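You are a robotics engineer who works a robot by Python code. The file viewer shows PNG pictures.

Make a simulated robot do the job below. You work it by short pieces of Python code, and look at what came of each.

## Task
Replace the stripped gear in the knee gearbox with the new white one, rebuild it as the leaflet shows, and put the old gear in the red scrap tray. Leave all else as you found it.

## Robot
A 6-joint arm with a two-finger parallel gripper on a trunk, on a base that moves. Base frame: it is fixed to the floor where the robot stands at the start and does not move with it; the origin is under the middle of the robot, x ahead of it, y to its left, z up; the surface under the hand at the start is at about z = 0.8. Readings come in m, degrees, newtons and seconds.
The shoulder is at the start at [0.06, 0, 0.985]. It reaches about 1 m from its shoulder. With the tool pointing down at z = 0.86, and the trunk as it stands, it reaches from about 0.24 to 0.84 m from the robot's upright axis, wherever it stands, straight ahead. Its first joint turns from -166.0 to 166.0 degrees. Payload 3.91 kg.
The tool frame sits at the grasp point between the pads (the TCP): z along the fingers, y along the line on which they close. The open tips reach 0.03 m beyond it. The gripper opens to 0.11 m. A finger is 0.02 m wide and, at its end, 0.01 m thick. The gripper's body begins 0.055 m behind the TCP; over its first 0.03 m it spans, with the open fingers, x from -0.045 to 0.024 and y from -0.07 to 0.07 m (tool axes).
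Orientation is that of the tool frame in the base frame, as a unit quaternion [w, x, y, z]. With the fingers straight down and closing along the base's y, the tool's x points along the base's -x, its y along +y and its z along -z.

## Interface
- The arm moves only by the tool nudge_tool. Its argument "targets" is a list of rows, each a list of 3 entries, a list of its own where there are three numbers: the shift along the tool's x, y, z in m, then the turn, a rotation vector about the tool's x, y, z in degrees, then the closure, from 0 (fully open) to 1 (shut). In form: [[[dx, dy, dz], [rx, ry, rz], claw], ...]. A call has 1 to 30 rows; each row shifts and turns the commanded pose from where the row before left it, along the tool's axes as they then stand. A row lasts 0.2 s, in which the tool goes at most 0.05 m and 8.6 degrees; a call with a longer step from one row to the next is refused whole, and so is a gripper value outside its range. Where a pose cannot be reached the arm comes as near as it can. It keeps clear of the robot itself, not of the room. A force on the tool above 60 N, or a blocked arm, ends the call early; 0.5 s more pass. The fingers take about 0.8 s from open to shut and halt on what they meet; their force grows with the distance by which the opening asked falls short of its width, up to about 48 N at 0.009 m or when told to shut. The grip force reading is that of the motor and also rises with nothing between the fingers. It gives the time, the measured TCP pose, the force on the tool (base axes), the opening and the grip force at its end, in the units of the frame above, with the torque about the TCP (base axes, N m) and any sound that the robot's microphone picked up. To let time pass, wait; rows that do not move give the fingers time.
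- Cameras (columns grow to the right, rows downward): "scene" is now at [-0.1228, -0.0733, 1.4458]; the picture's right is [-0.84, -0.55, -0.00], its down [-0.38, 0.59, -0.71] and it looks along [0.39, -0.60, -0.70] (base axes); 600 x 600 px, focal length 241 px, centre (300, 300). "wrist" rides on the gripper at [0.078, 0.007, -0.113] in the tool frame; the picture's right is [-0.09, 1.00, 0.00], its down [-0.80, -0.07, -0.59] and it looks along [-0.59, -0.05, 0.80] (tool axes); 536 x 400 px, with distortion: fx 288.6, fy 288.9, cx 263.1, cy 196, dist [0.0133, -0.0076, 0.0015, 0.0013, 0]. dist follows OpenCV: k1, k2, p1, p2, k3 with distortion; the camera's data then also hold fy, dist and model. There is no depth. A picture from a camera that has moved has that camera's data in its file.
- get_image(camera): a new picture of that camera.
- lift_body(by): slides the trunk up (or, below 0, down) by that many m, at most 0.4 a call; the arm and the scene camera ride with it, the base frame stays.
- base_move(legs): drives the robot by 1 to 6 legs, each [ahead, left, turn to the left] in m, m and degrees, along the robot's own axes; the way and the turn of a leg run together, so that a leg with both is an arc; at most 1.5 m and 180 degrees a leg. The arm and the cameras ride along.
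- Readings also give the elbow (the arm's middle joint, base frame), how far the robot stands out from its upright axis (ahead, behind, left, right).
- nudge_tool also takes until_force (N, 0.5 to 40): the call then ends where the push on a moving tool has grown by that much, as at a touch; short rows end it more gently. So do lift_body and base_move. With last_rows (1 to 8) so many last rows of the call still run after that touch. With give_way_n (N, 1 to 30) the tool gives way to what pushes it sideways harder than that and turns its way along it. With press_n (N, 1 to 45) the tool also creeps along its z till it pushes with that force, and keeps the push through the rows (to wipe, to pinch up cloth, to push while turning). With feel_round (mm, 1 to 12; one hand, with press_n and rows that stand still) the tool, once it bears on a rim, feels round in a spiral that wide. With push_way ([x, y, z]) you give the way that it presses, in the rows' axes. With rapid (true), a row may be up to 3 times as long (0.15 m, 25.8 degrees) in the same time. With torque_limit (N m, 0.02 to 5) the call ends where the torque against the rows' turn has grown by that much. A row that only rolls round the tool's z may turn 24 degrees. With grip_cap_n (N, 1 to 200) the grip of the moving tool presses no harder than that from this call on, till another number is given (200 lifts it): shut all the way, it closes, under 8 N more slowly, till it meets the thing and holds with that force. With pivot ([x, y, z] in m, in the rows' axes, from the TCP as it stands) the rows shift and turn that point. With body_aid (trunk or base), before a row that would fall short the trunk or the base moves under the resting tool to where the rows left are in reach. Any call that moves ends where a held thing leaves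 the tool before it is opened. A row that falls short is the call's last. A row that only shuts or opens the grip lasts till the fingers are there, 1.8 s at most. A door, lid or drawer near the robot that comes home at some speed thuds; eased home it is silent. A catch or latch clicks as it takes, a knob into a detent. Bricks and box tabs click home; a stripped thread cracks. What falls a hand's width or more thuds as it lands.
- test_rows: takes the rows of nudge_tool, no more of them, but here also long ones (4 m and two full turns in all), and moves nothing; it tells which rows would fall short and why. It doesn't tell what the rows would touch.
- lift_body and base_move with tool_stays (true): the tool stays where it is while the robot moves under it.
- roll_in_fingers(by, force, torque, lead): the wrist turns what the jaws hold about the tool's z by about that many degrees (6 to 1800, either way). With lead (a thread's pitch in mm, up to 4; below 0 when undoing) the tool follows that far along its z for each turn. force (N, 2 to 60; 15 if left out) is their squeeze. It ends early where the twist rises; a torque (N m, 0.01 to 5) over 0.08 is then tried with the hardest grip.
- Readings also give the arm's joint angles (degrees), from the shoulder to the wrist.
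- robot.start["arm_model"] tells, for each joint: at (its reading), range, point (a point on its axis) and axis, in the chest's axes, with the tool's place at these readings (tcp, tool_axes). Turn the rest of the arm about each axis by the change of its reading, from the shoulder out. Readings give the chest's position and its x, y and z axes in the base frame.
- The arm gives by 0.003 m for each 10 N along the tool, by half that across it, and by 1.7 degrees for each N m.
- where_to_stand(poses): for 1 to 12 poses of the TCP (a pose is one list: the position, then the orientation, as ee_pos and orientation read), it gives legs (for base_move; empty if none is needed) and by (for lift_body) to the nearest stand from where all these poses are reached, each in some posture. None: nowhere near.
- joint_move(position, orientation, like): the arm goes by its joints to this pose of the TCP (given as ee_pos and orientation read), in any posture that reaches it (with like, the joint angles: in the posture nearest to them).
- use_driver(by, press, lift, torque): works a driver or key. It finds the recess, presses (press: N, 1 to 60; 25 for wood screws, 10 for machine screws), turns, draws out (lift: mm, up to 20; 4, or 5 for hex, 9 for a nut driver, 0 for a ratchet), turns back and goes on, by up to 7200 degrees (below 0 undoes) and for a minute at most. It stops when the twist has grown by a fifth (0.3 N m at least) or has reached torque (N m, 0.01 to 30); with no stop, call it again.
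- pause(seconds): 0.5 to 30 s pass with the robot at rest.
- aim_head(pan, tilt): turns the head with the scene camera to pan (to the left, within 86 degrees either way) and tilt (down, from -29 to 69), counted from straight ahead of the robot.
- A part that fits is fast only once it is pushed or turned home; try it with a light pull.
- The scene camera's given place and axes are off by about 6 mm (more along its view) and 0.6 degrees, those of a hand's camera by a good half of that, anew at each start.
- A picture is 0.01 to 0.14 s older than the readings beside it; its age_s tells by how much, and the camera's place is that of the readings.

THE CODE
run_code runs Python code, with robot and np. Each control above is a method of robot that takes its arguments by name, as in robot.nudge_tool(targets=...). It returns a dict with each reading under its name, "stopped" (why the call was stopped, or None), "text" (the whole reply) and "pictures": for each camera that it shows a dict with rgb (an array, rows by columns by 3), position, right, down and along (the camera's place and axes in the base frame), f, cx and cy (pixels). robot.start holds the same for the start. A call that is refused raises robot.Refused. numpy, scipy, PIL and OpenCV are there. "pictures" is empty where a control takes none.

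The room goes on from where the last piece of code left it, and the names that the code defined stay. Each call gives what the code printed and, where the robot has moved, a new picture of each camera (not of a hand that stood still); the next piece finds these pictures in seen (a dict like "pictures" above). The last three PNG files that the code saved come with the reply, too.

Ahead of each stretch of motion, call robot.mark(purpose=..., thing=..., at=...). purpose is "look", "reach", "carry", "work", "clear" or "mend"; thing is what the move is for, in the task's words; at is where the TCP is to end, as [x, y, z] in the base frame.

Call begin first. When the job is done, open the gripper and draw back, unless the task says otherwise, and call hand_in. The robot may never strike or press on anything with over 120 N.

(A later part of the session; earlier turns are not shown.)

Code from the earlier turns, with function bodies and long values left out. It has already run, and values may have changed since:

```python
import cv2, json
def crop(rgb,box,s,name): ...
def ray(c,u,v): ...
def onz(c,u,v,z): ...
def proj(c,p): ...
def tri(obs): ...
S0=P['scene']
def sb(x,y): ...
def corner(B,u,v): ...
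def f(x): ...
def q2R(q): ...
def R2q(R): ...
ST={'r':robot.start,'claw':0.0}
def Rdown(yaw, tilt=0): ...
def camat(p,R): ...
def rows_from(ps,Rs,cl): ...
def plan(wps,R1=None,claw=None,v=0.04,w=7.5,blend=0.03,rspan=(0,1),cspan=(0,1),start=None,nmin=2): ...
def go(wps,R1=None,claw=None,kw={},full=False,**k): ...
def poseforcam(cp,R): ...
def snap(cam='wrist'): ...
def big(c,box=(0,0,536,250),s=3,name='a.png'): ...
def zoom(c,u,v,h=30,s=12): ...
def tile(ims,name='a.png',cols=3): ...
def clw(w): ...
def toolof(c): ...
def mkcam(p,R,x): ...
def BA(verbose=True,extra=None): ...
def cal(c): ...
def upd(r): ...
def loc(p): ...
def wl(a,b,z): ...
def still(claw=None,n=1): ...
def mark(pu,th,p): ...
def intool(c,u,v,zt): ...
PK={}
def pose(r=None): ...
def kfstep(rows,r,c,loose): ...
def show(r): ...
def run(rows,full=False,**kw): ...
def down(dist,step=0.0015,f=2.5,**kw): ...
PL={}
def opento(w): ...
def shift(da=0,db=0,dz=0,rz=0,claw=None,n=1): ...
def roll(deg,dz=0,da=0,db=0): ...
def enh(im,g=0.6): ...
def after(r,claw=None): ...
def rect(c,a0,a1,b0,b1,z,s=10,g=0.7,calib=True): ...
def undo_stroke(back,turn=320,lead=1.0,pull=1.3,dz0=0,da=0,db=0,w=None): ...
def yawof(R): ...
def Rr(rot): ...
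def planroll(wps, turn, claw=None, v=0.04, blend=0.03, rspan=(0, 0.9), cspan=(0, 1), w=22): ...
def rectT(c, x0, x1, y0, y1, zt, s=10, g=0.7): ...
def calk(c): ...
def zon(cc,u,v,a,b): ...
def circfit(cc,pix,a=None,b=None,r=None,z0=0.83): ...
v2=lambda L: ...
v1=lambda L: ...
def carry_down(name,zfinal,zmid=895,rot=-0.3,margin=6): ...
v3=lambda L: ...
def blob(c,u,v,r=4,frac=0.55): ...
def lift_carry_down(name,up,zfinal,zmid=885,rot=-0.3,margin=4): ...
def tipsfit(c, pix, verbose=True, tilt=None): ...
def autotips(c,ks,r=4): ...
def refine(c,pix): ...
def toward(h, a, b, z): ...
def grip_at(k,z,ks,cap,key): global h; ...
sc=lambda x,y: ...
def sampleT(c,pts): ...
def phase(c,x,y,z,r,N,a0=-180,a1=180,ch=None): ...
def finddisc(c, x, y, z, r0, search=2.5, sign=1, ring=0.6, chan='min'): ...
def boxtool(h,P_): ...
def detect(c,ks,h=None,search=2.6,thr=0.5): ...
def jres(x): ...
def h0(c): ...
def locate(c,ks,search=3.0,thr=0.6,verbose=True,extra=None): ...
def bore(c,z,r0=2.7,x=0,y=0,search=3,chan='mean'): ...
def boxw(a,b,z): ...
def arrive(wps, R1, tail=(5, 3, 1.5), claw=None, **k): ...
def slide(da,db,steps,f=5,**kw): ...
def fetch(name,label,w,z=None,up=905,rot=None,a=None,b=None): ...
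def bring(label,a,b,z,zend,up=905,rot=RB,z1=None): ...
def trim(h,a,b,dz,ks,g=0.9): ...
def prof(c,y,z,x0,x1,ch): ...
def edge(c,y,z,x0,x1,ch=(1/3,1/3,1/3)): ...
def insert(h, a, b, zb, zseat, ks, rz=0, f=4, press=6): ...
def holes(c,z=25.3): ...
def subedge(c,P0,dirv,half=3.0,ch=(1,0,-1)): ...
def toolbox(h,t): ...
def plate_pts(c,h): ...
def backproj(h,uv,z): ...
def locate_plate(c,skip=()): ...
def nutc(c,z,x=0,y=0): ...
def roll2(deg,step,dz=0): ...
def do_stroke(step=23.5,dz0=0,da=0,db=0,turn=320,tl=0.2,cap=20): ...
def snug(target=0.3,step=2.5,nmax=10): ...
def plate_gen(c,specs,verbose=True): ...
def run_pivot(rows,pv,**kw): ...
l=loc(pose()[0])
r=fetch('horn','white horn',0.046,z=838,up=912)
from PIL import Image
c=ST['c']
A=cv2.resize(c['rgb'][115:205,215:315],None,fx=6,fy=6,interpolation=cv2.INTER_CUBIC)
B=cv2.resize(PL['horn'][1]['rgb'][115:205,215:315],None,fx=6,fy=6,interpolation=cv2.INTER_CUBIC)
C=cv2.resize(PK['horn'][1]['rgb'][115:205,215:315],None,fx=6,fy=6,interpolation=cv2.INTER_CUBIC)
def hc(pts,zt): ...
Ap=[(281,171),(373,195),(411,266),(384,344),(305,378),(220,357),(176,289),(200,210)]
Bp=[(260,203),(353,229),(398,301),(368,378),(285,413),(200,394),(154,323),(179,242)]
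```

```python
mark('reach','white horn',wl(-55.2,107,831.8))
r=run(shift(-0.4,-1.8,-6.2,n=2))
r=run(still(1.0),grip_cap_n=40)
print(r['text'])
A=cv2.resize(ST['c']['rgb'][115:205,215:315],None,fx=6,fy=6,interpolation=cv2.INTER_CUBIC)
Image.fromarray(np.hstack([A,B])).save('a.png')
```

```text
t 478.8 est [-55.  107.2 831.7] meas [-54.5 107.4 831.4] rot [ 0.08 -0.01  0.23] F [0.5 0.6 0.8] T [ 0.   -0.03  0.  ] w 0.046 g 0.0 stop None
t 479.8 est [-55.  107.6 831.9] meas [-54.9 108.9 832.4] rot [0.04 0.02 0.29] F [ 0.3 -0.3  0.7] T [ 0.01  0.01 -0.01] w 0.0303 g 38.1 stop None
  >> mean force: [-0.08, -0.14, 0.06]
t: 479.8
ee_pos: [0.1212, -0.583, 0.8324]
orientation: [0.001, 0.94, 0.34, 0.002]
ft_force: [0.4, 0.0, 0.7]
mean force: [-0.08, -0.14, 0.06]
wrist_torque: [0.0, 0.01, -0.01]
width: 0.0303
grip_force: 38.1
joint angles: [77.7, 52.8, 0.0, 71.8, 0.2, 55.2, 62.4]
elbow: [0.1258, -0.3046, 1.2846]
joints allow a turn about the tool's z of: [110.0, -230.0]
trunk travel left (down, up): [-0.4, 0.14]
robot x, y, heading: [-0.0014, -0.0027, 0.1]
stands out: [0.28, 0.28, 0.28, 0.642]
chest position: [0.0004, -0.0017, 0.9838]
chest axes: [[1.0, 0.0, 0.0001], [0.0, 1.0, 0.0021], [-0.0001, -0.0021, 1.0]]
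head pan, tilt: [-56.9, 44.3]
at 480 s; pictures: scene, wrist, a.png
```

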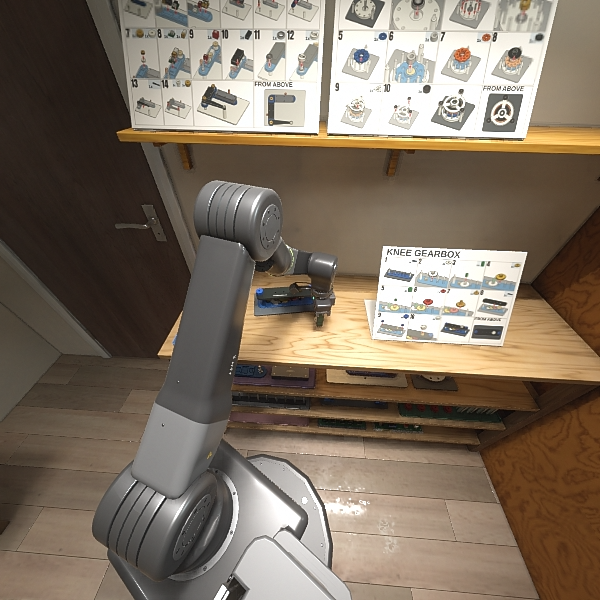

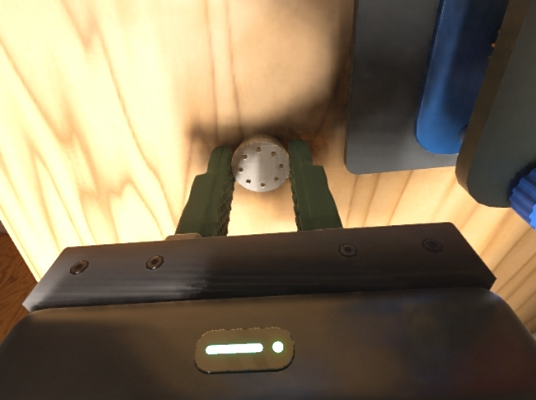

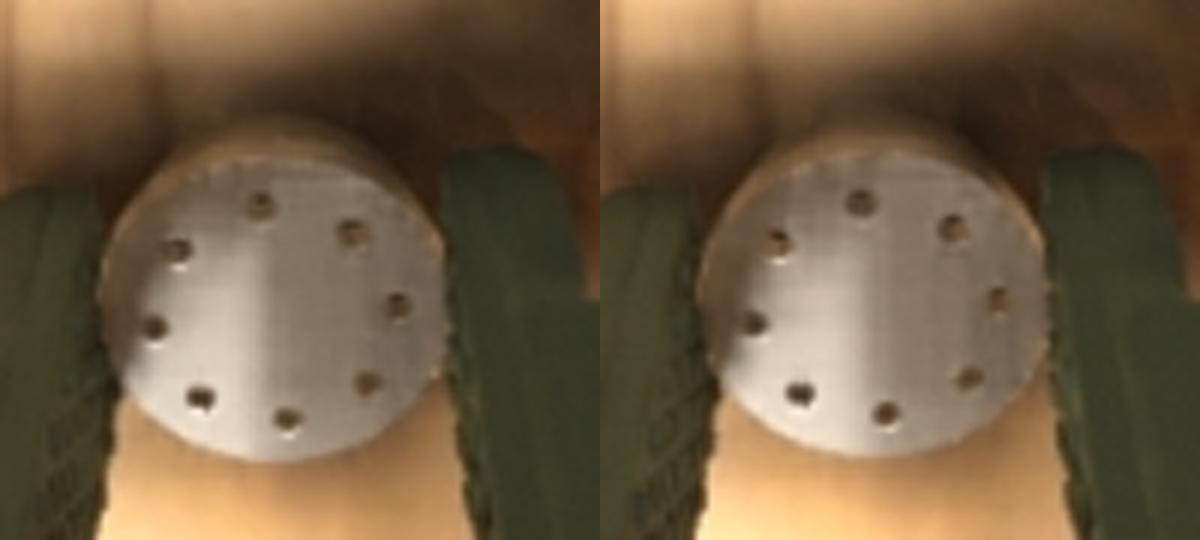

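```python
Ap=[(260,207),(353,233),(398,305),(368,383),(287,418),(201,398),(154,327),(177,249)]
print(hc(Ap,21.5))
r=bring('white horn',-0.6,0,907,894.5,up=912)
c=ST['c'];h=locate(c,(2,3),thr=0.5)
big(c,(150,40,400,260),4)
```

```text
(array([-0.85, -0.04, 21.5 ]), array([11.17, 11.02, 11.23, 11.2 , 11.09, 11.21, 11.08, 11.1 ]))
t 482.3 est [ -1.    2.  905.8] meas [ -1.    2.5 905.4] rot [ 0.01  0.01 -0.2 ] F [ 0.3 -0.3  0.6] T [-0.01 -0.    0.03] w 0.0303 g 37.9 stop None
box [ -0.7    0.07 906.38   0.08] +- [0.12 0.13 0.48] prior [ -0.6   0.3 906.8] {2: 0.88, 3: 0.86} res 0.13
at 482 s; pictures: scene, wrist, a.png
```

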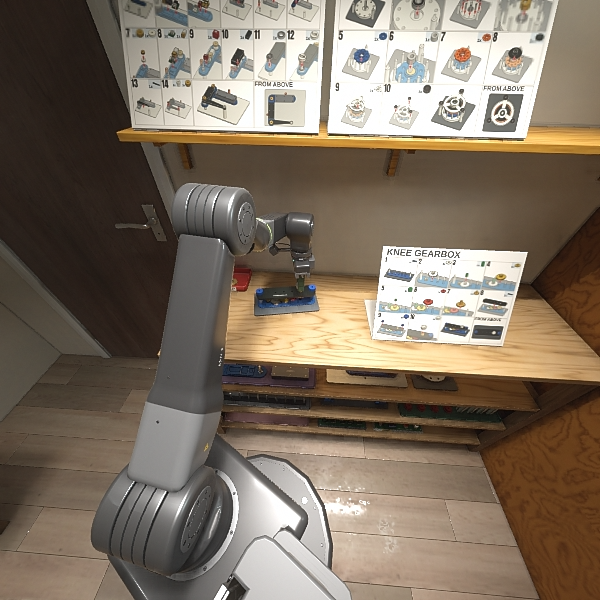

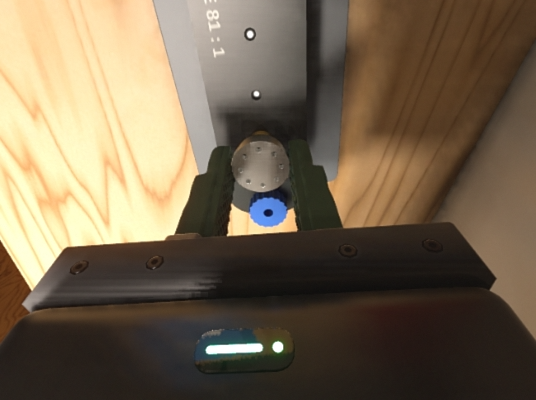

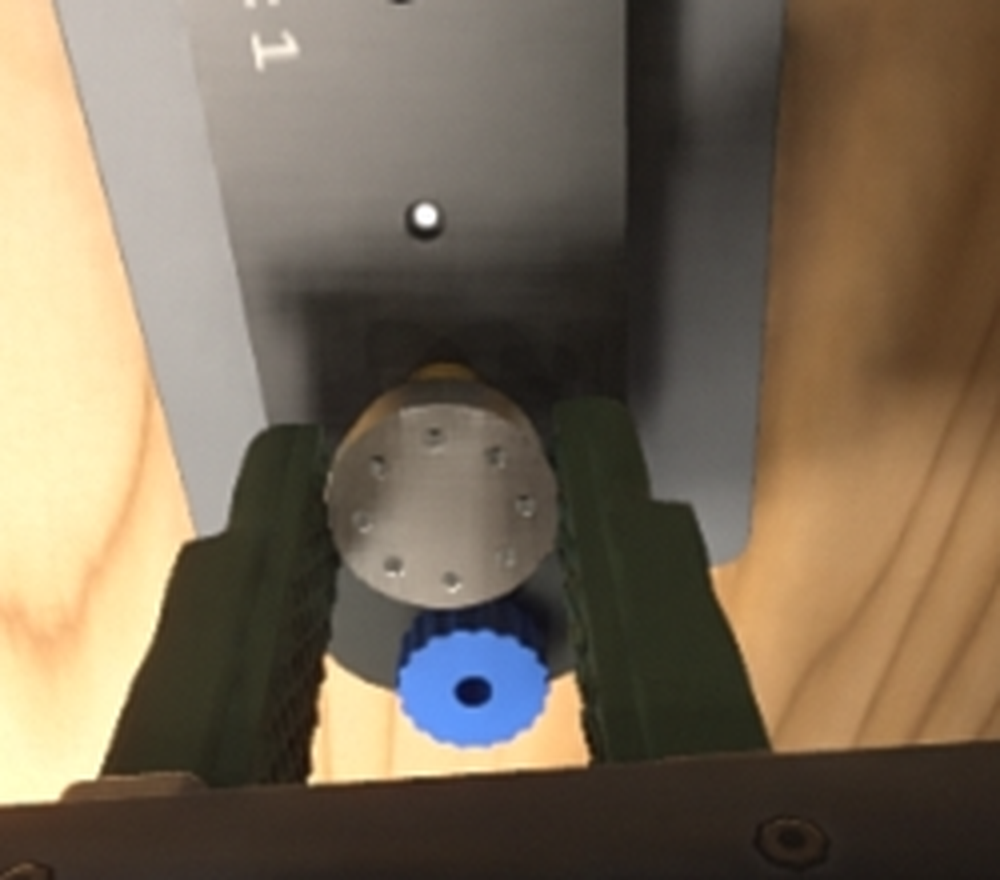

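```python
mark('work','white horn',boxw(-0.6,0,894.5))
r=slide(0.15,-0.1,[2,1.5,1,1,1,1,1,1.5,1.5,1.5,1.5],f=5)
print(r['text'])
c=ST['c'];h=locate(c,(2,3),thr=0.5)
big(c,(150,40,400,260),4)
```

```text
t 484.2 est [ -1.1   1.5 902.1] meas [ -1.7   0.9 902.1] rot [ 0.02  0.02 -0.14] F [-0.1  0.1 -1.2] T [0.01 0.   0.01] w 0.0303 g 38.2 stop stopped in row 7: the force on the tool changed by as much as was asked; the commanded pose now lies on the row's line, as far along as the tool got
  >> stopped in row 7: the force on the tool changed by as much as was asked; the commanded pose now lies on the row's line, as far along as the tool got
t: 484.2
ee_pos: [0.2309, -0.6302, 0.902]
orientation: [-0.001, 0.939, 0.345, 0.0]
ft_force: [-0.1, 0.0, -1.2]
wrist_torque: [0.01, 0.01, 0.01]
width: 0.0303
grip_force: 38.2
joint angles: [69.1, 54.9, 0.0, 54.1, 0.1, 70.9, 70.6]
elbow: [0.1726, -0.3017, 1.2713]
joints allow a turn about the tool's z of: [100.0, -240.0]
trunk travel left (down, up): [-0.4, 0.14]
robot x, y, heading: [-0.0014, -0.0027, 0.1]
stands out: [0.34, 0.28, 0.28, 0.688]
chest position: [0.0007, -0.0019, 0.9837]
chest axes: [[1.0, 0.0, -0.0002], [0.0, 1.0, 0.0023], [0.0002, -0.0023, 1.0]]
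head pan, tilt: [-56.9, 44.3]
stopped in row 7: the force on the tool changed by as much as was asked; the commanded pose now lies on the row's line, as far along as the tool got
box [ -0.69  -0.58 902.87   0.14] +- [0.12 0.13 0.47] prior [ -0.8  -0.2 903.1] {2: 0.88, 3: 0.86} res 0.09
at 484 s; pictures: scene, wrist, a.png
```

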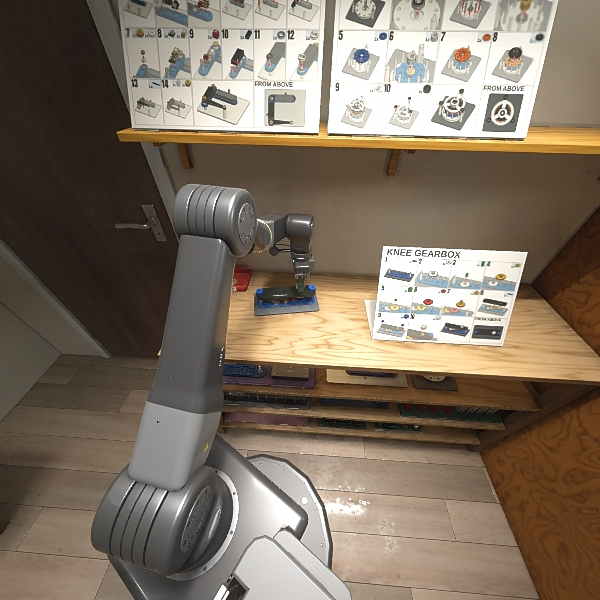

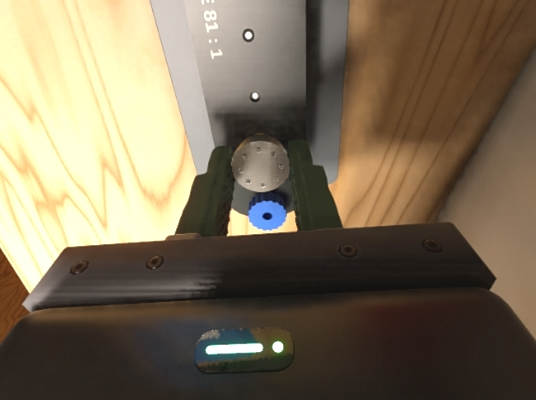

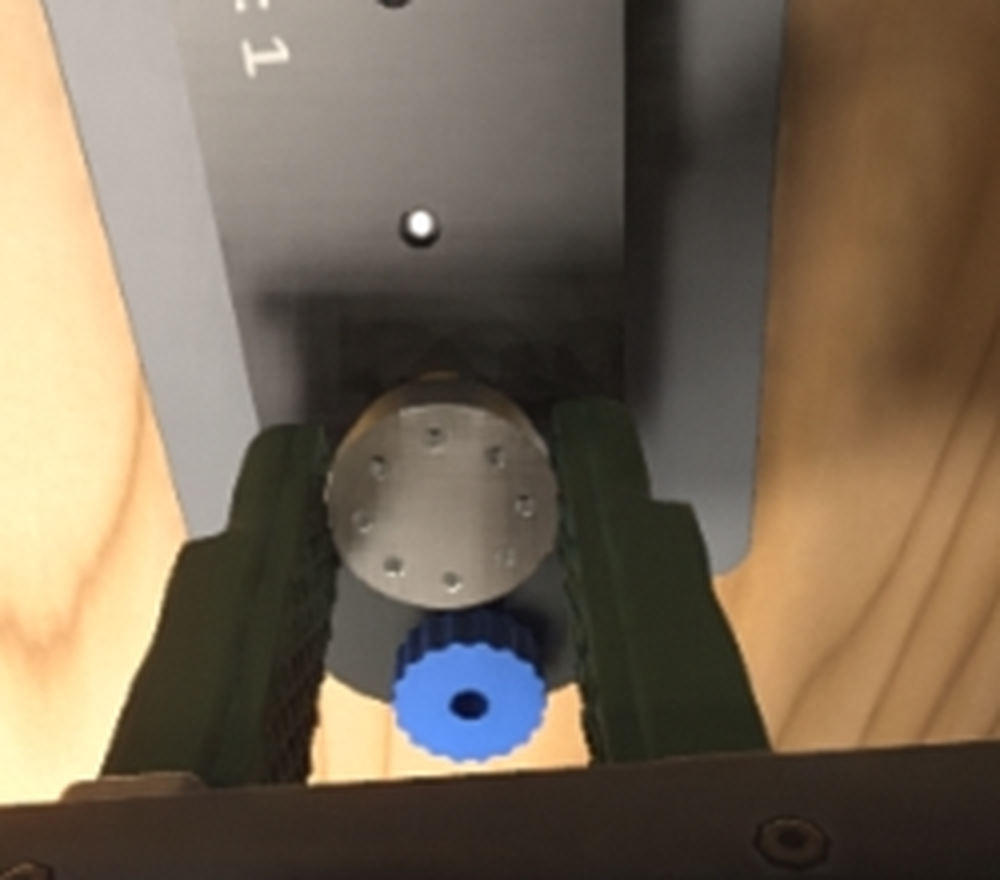

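```python
r=run(still(n=3),press_n=25,feel_round=2)
print(r['text'])
c=ST['c'];h=locate(c,(2,3),thr=0.5)
A=Image.fromarray(c['rgb']).crop((150,40,400,260)).resize((750,660),Image.LANCZOS)
Bq=Image.fromarray(PK['horn'][1]['rgb']).crop((150,40,400,260)).resize((750,660),Image.LANCZOS)
tile([A,Bq])
```

```text
t 489.7 est [ -1.7   1.5 892.9] meas [ -1.7   1.5 892.9] rot [-0.42 -0.75  0.  ] F [0.9 1.3 3.3] T [ 0.02 -0.03 -0.02] w 0.0303 g 38.0 stop stopped in row 3: it sank and bears again, or is held from two sides; the commanded pose is now the measured one
  >> mean force: [-0.82, -0.74, 8.49]
  >> the tool went since the first touch: [-0.0002, -0.0003, -0.009]
  >> heard: snap
  >> stopped in row 3: it sank and bears again, or is held from two sides; the commanded pose is now the measured one
t: 489.7
ee_pos: [0.2305, -0.6302, 0.8927]
orientation: [0.006, 0.938, 0.345, -0.005]
ft_force: [-0.2, 1.6, 3.3]
mean force: [-0.82, -0.74, 8.49]
wrist_torque: [0.03, -0.01, -0.02]
width: 0.0303
grip_force: 38.0
joint angles: [68.9, 55.3, 0.0, 55.1, -0.7, 68.9, 71.0]
elbow: [0.1783, -0.304, 1.2729]
joints allow a turn about the tool's z of: [100.0, -240.0]
the tool went since the first touch: [-0.0002, -0.0003, -0.009]
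trunk travel left (down, up): [-0.4, 0.14]
robot x, y, heading: [-0.0014, -0.0027, 0.1]
stands out: [0.342, 0.28, 0.28, 0.688]
chest position: [0.0004, -0.002, 0.9846]
chest axes: [[1.0, 0.0001, -0.0001], [-0.0001, 1.0, 0.0018], [0.0001, -0.0018, 1.0]]
head pan, tilt: [-56.9, 44.3]
heard: snap
stopped in row 3: it sank and bears again, or is held from two sides; the commanded pose is now the measured one
box [ -1.41  -0.62 893.67   0.29] +- [0.12 0.12 0.46] prior [ -1.4  -0.2 893.9] {2: 0.88, 3: 0.84} res 0.09
at 490 s; pictures: scene, wrist, a.png
```

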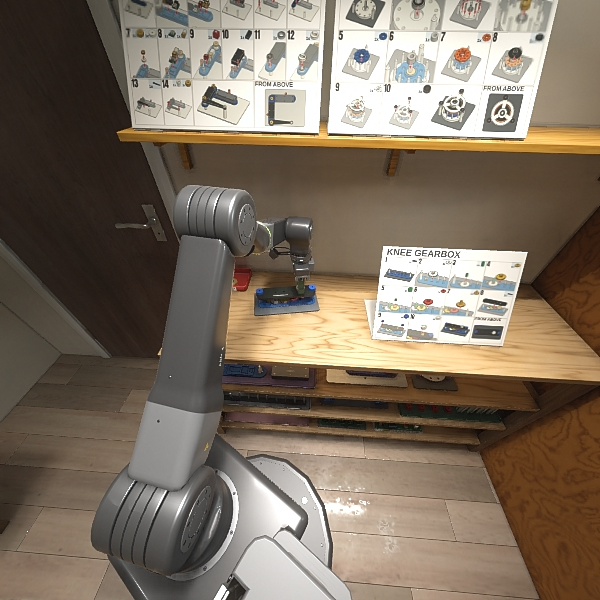

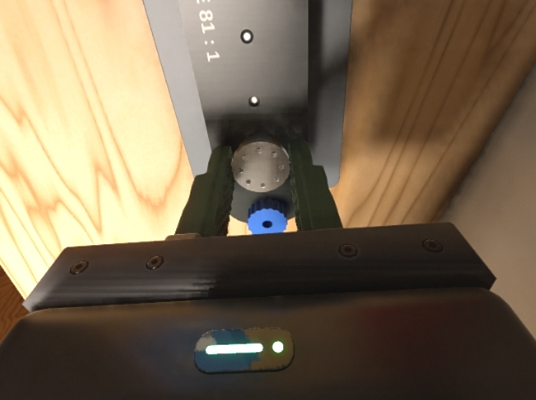

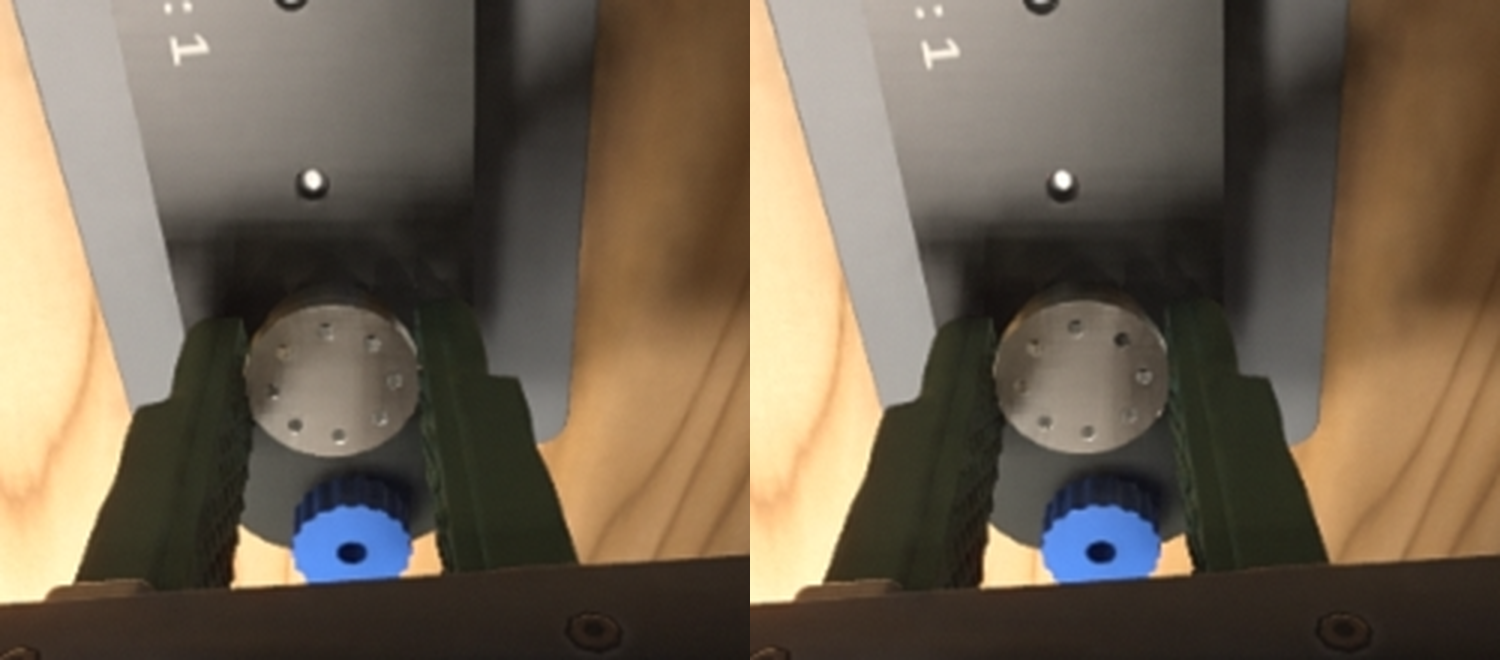

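```python
mark('work','white horn',boxw(-1.0,0,895))
r=run(shift(0,0,2.8,n=7)+still(n=2),until_force=8)
print(r['text'])
c=ST['c'];h=locate(c,(2,3),thr=0.5)
A=Image.fromarray(c['rgb']).crop((150,40,400,260)).resize((750,660),Image.LANCZOS)
tile([A,Bq])
```

```text
(off by [ 0.2 -0.  -2.4] )
t 491.6 est [ -1.6   1.4 893.4] meas [ -1.6   1.3 893.4] rot [-0.37 -0.77  0.04] F [ 0.8  2.1 -1.6] T [ 0.1  -0.04  0.02] w 0.0303 g 38.3 stop None
  >> mean force: [-0.51, 2.18, -2.01]
t: 491.6
ee_pos: [0.2308, -0.6302, 0.8932]
orientation: [0.005, 0.939, 0.344, -0.006]
ft_force: [-0.7, 2.1, -1.6]
mean force: [-0.51, 2.18, -2.01]
wrist_torque: [0.1, 0.03, 0.02]
width: 0.0303
grip_force: 38.3
joint angles: [68.9, 55.2, 0.0, 55.2, -0.7, 68.9, 71.1]
elbow: [0.1783, -0.304, 1.2729]
joints allow a turn about the tool's z of: [100.0, -240.0]
trunk travel left (down, up): [-0.4, 0.14]
robot x, y, heading: [-0.0014, -0.0027, 0.1]
stands out: [0.342, 0.28, 0.28, 0.688]
chest position: [0.0004, -0.0025, 0.9858]
chest axes: [[1.0, 0.0, -0.0002], [0.0, 1.0, 0.0022], [0.0002, -0.0022, 1.0]]
head pan, tilt: [-56.9, 44.3]
box [ -1.31  -0.7  893.99   0.33] +- [0.12 0.12 0.46] prior [ -1.3  -0.3 894.4] {2: 0.88, 3: 0.83} res 0.12
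at 492 s; pictures: scene, wrist, a.png
```

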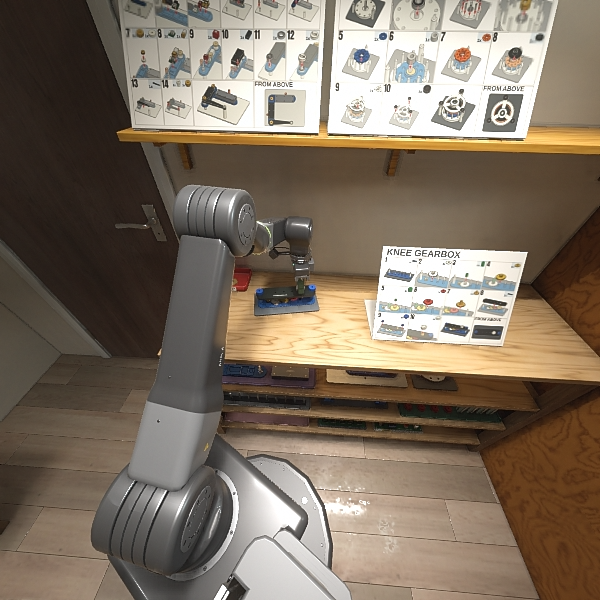

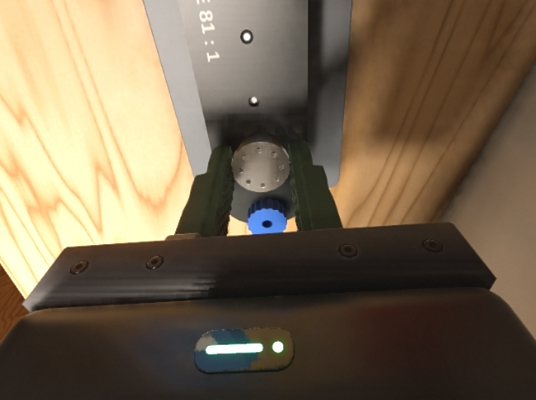

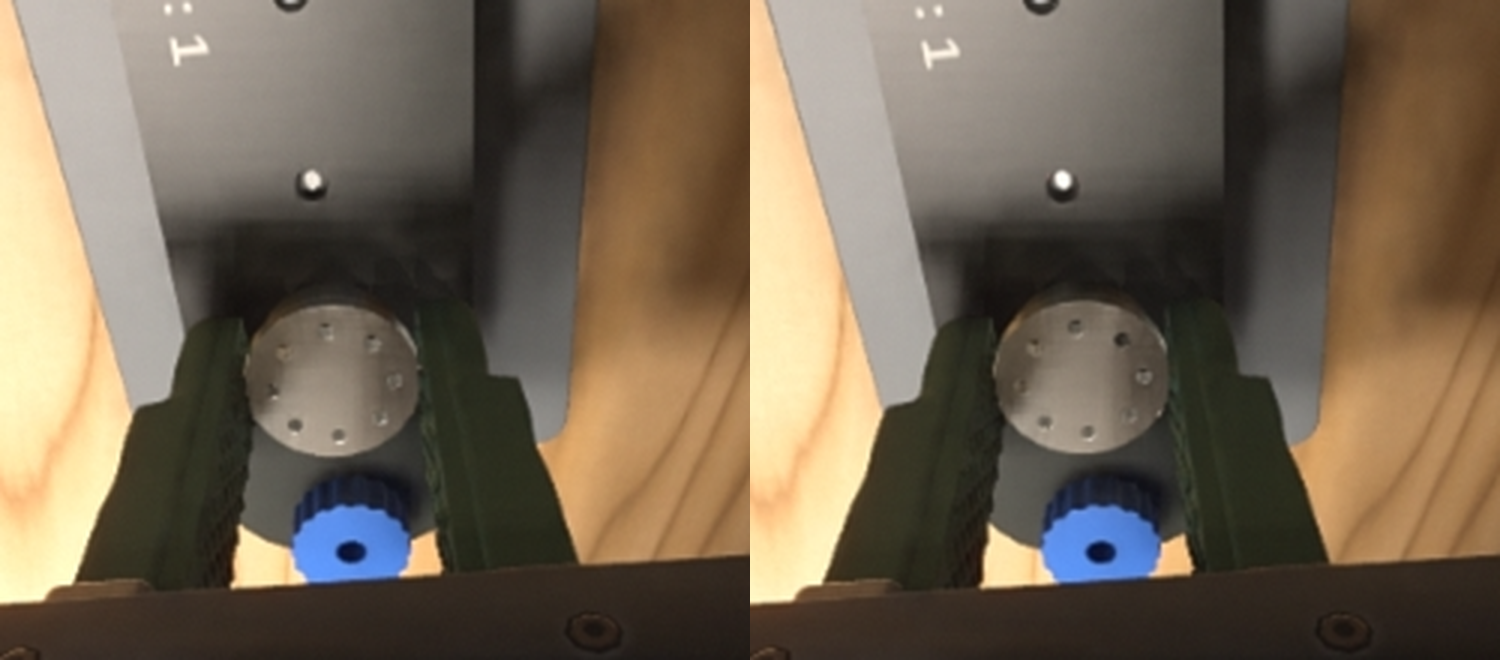

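```python
l=loc(pose()[0])
mark('clear','white horn',wl(95,45,1010))
r=run(opento(0.046))
c1=ST['c']
r=go([wl(l[0],l[1],935),wl(95,45,1010)],Rr(0),claw=0.0,v=0.036,blend=0.03)
c=ST['c']
A=Image.fromarray(c1['rgb']).crop((150,40,400,260)).resize((750,660),Image.LANCZOS);A.save('b.png')
big(c,(130,0,530,260),3.5)
```

```text
t 492.4 est [ -1.8   1.1 894.3] meas [ -2.    0.5 895.1] rot [-0.52 -0.78  0.03] F [ 0.9  0.1 -0.6] T [-0.01 -0.02  0.01] w 0.0463 g 0.1 stop None
  >> mean force: [-0.34, 1.1, -0.93]
t 494.1 est [  95.3   45.1 1009.8] meas [  95.7   45.4 1009.5] rot [-0.06 -0.11  0.04] F [-0.6 -0.4  1.1] T [-0.02 -0.02  0.04] w 0.1104 g 0.0 stop None
at 494 s; pictures: scene, wrist, b.png, a.png
```

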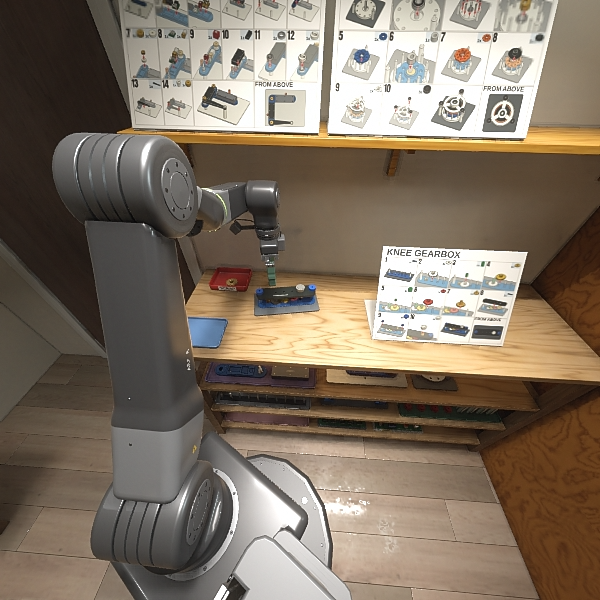

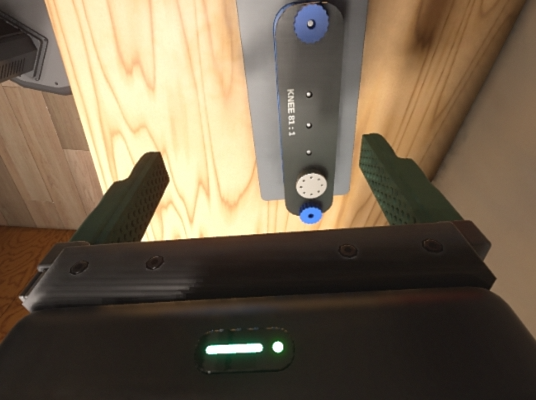

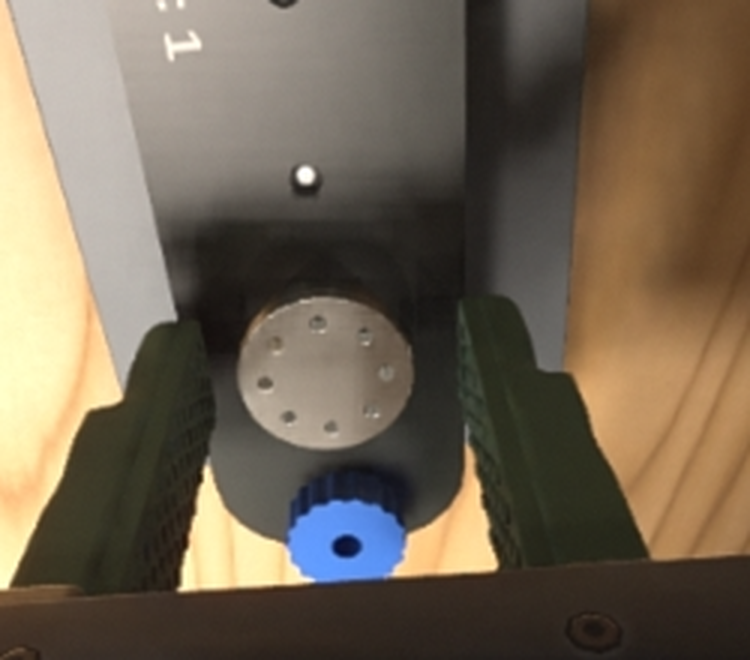

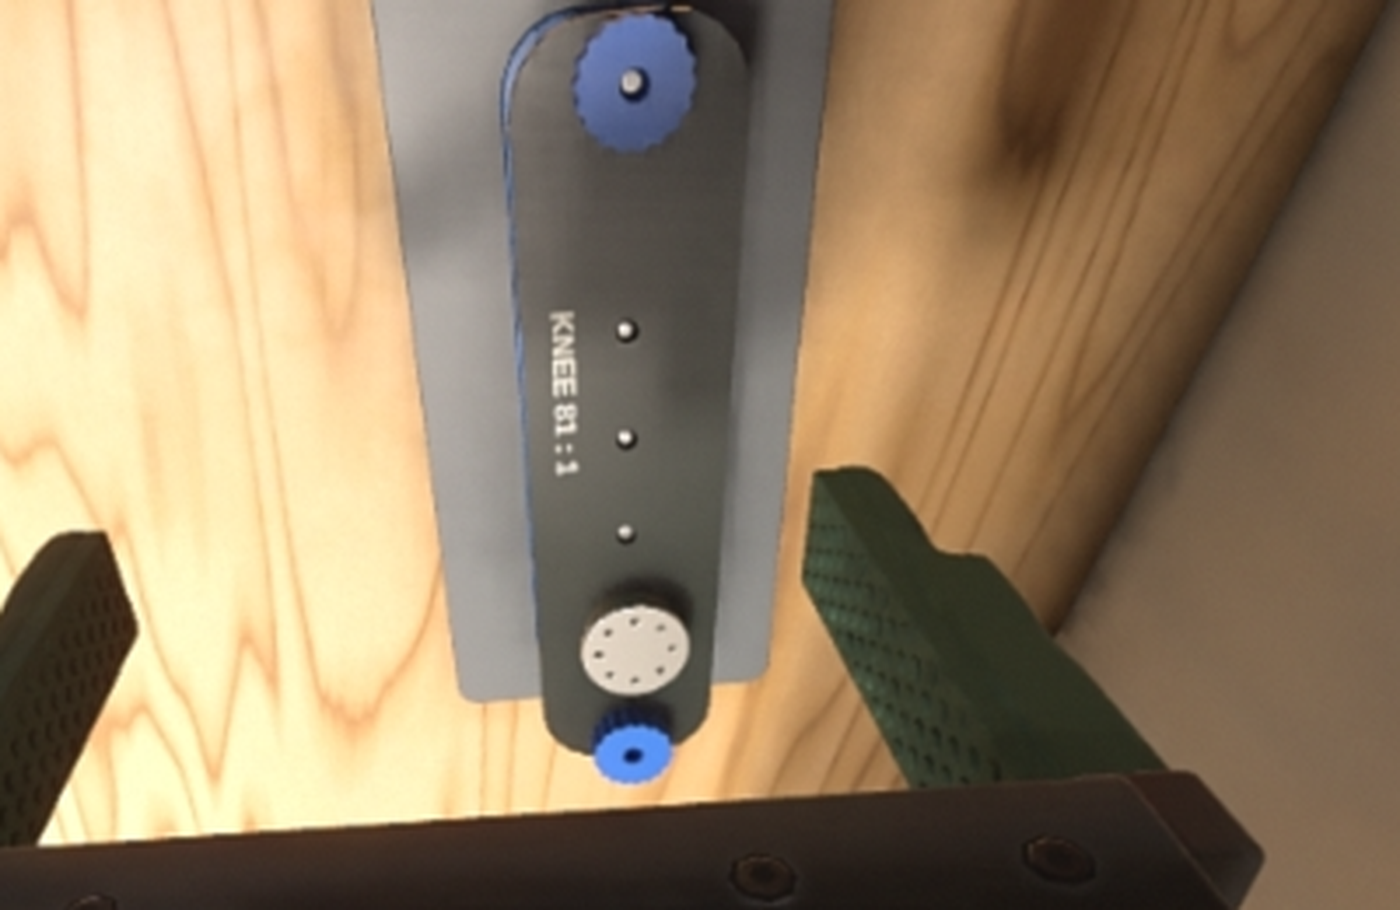

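```python
ims=[robot.get_image(camera='scene')['pictures']['scene']['rgb'].astype(float) for _ in range(4)]
m=np.clip(np.mean(ims,0),0,255).astype(np.uint8)
A=Image.fromarray(m).crop((170,240,550,370)).resize((1520,520),Image.LANCZOS)
cands=[k for k,v in globals().items() if isinstance(v,dict) and 'rgb' in v and getattr(v['rgb'],'shape',None)==(600,600,3)]
print(cands)
for k in cands: print(k,np.round(globals()[k]['position'],3),np.round(globals()[k]['along'],2))
A.save('a.png')
```

```text
['S0', 'Sx']
S0 [-0.123 -0.073  1.446] [ 0.39 -0.6  -0.7 ]
Sx [-0.122 -0.075  1.446] [ 0.39 -0.6  -0.7 ]
at 494 s; pictures: a.png
```

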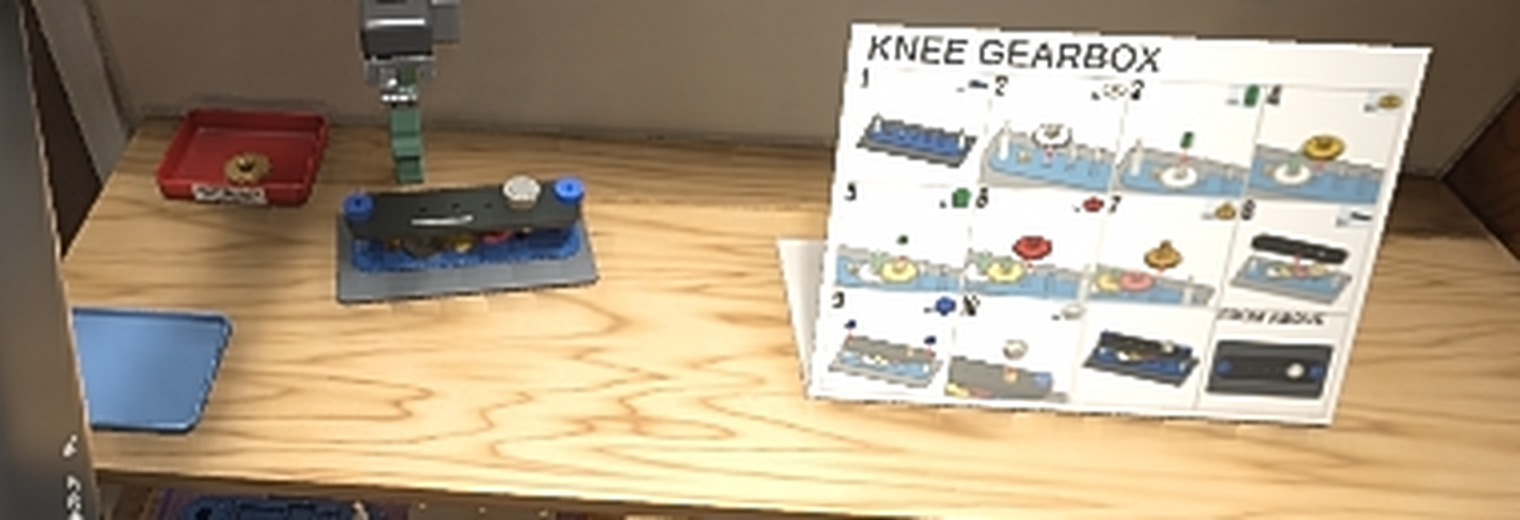

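```python
A0=Image.fromarray(S0['rgb']).crop((130,240,550,370)).resize((1470,455),Image.LANCZOS)
A1=Image.fromarray(m).crop((130,240,550,370)).resize((1470,455),Image.LANCZOS)
tile([A0,A1],cols=1)
Z0=Image.fromarray(S0['rgb']).crop((245,275,330,322)).resize((850,470),Image.BICUBIC)
Z1=Image.fromarray(m).crop((245,275,330,322)).resize((850,470),Image.BICUBIC)
tile([Z0,Z1],name='b.png',cols=2)
```

```text
at 494 s; pictures: a.png, b.png
```

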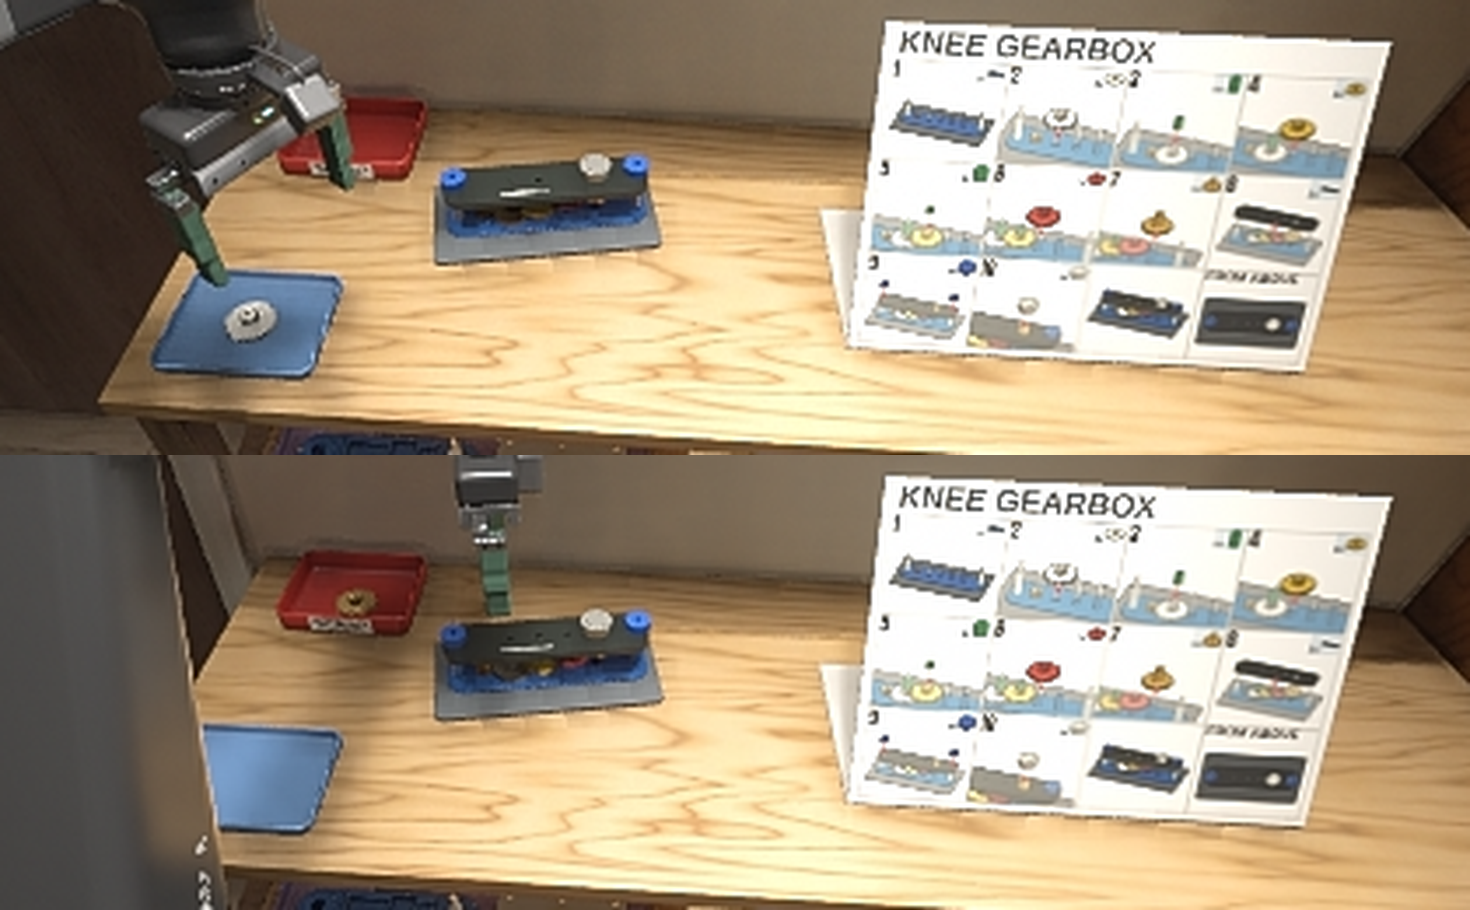

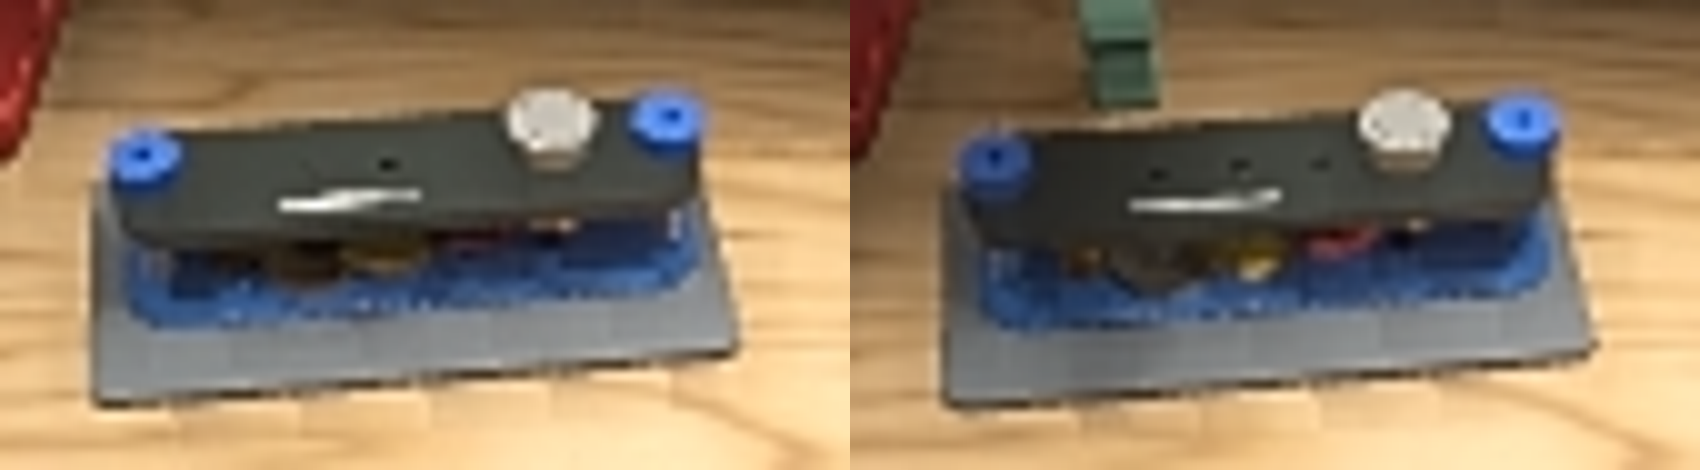

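Request:
hand_in()

```text
Handed in.
```

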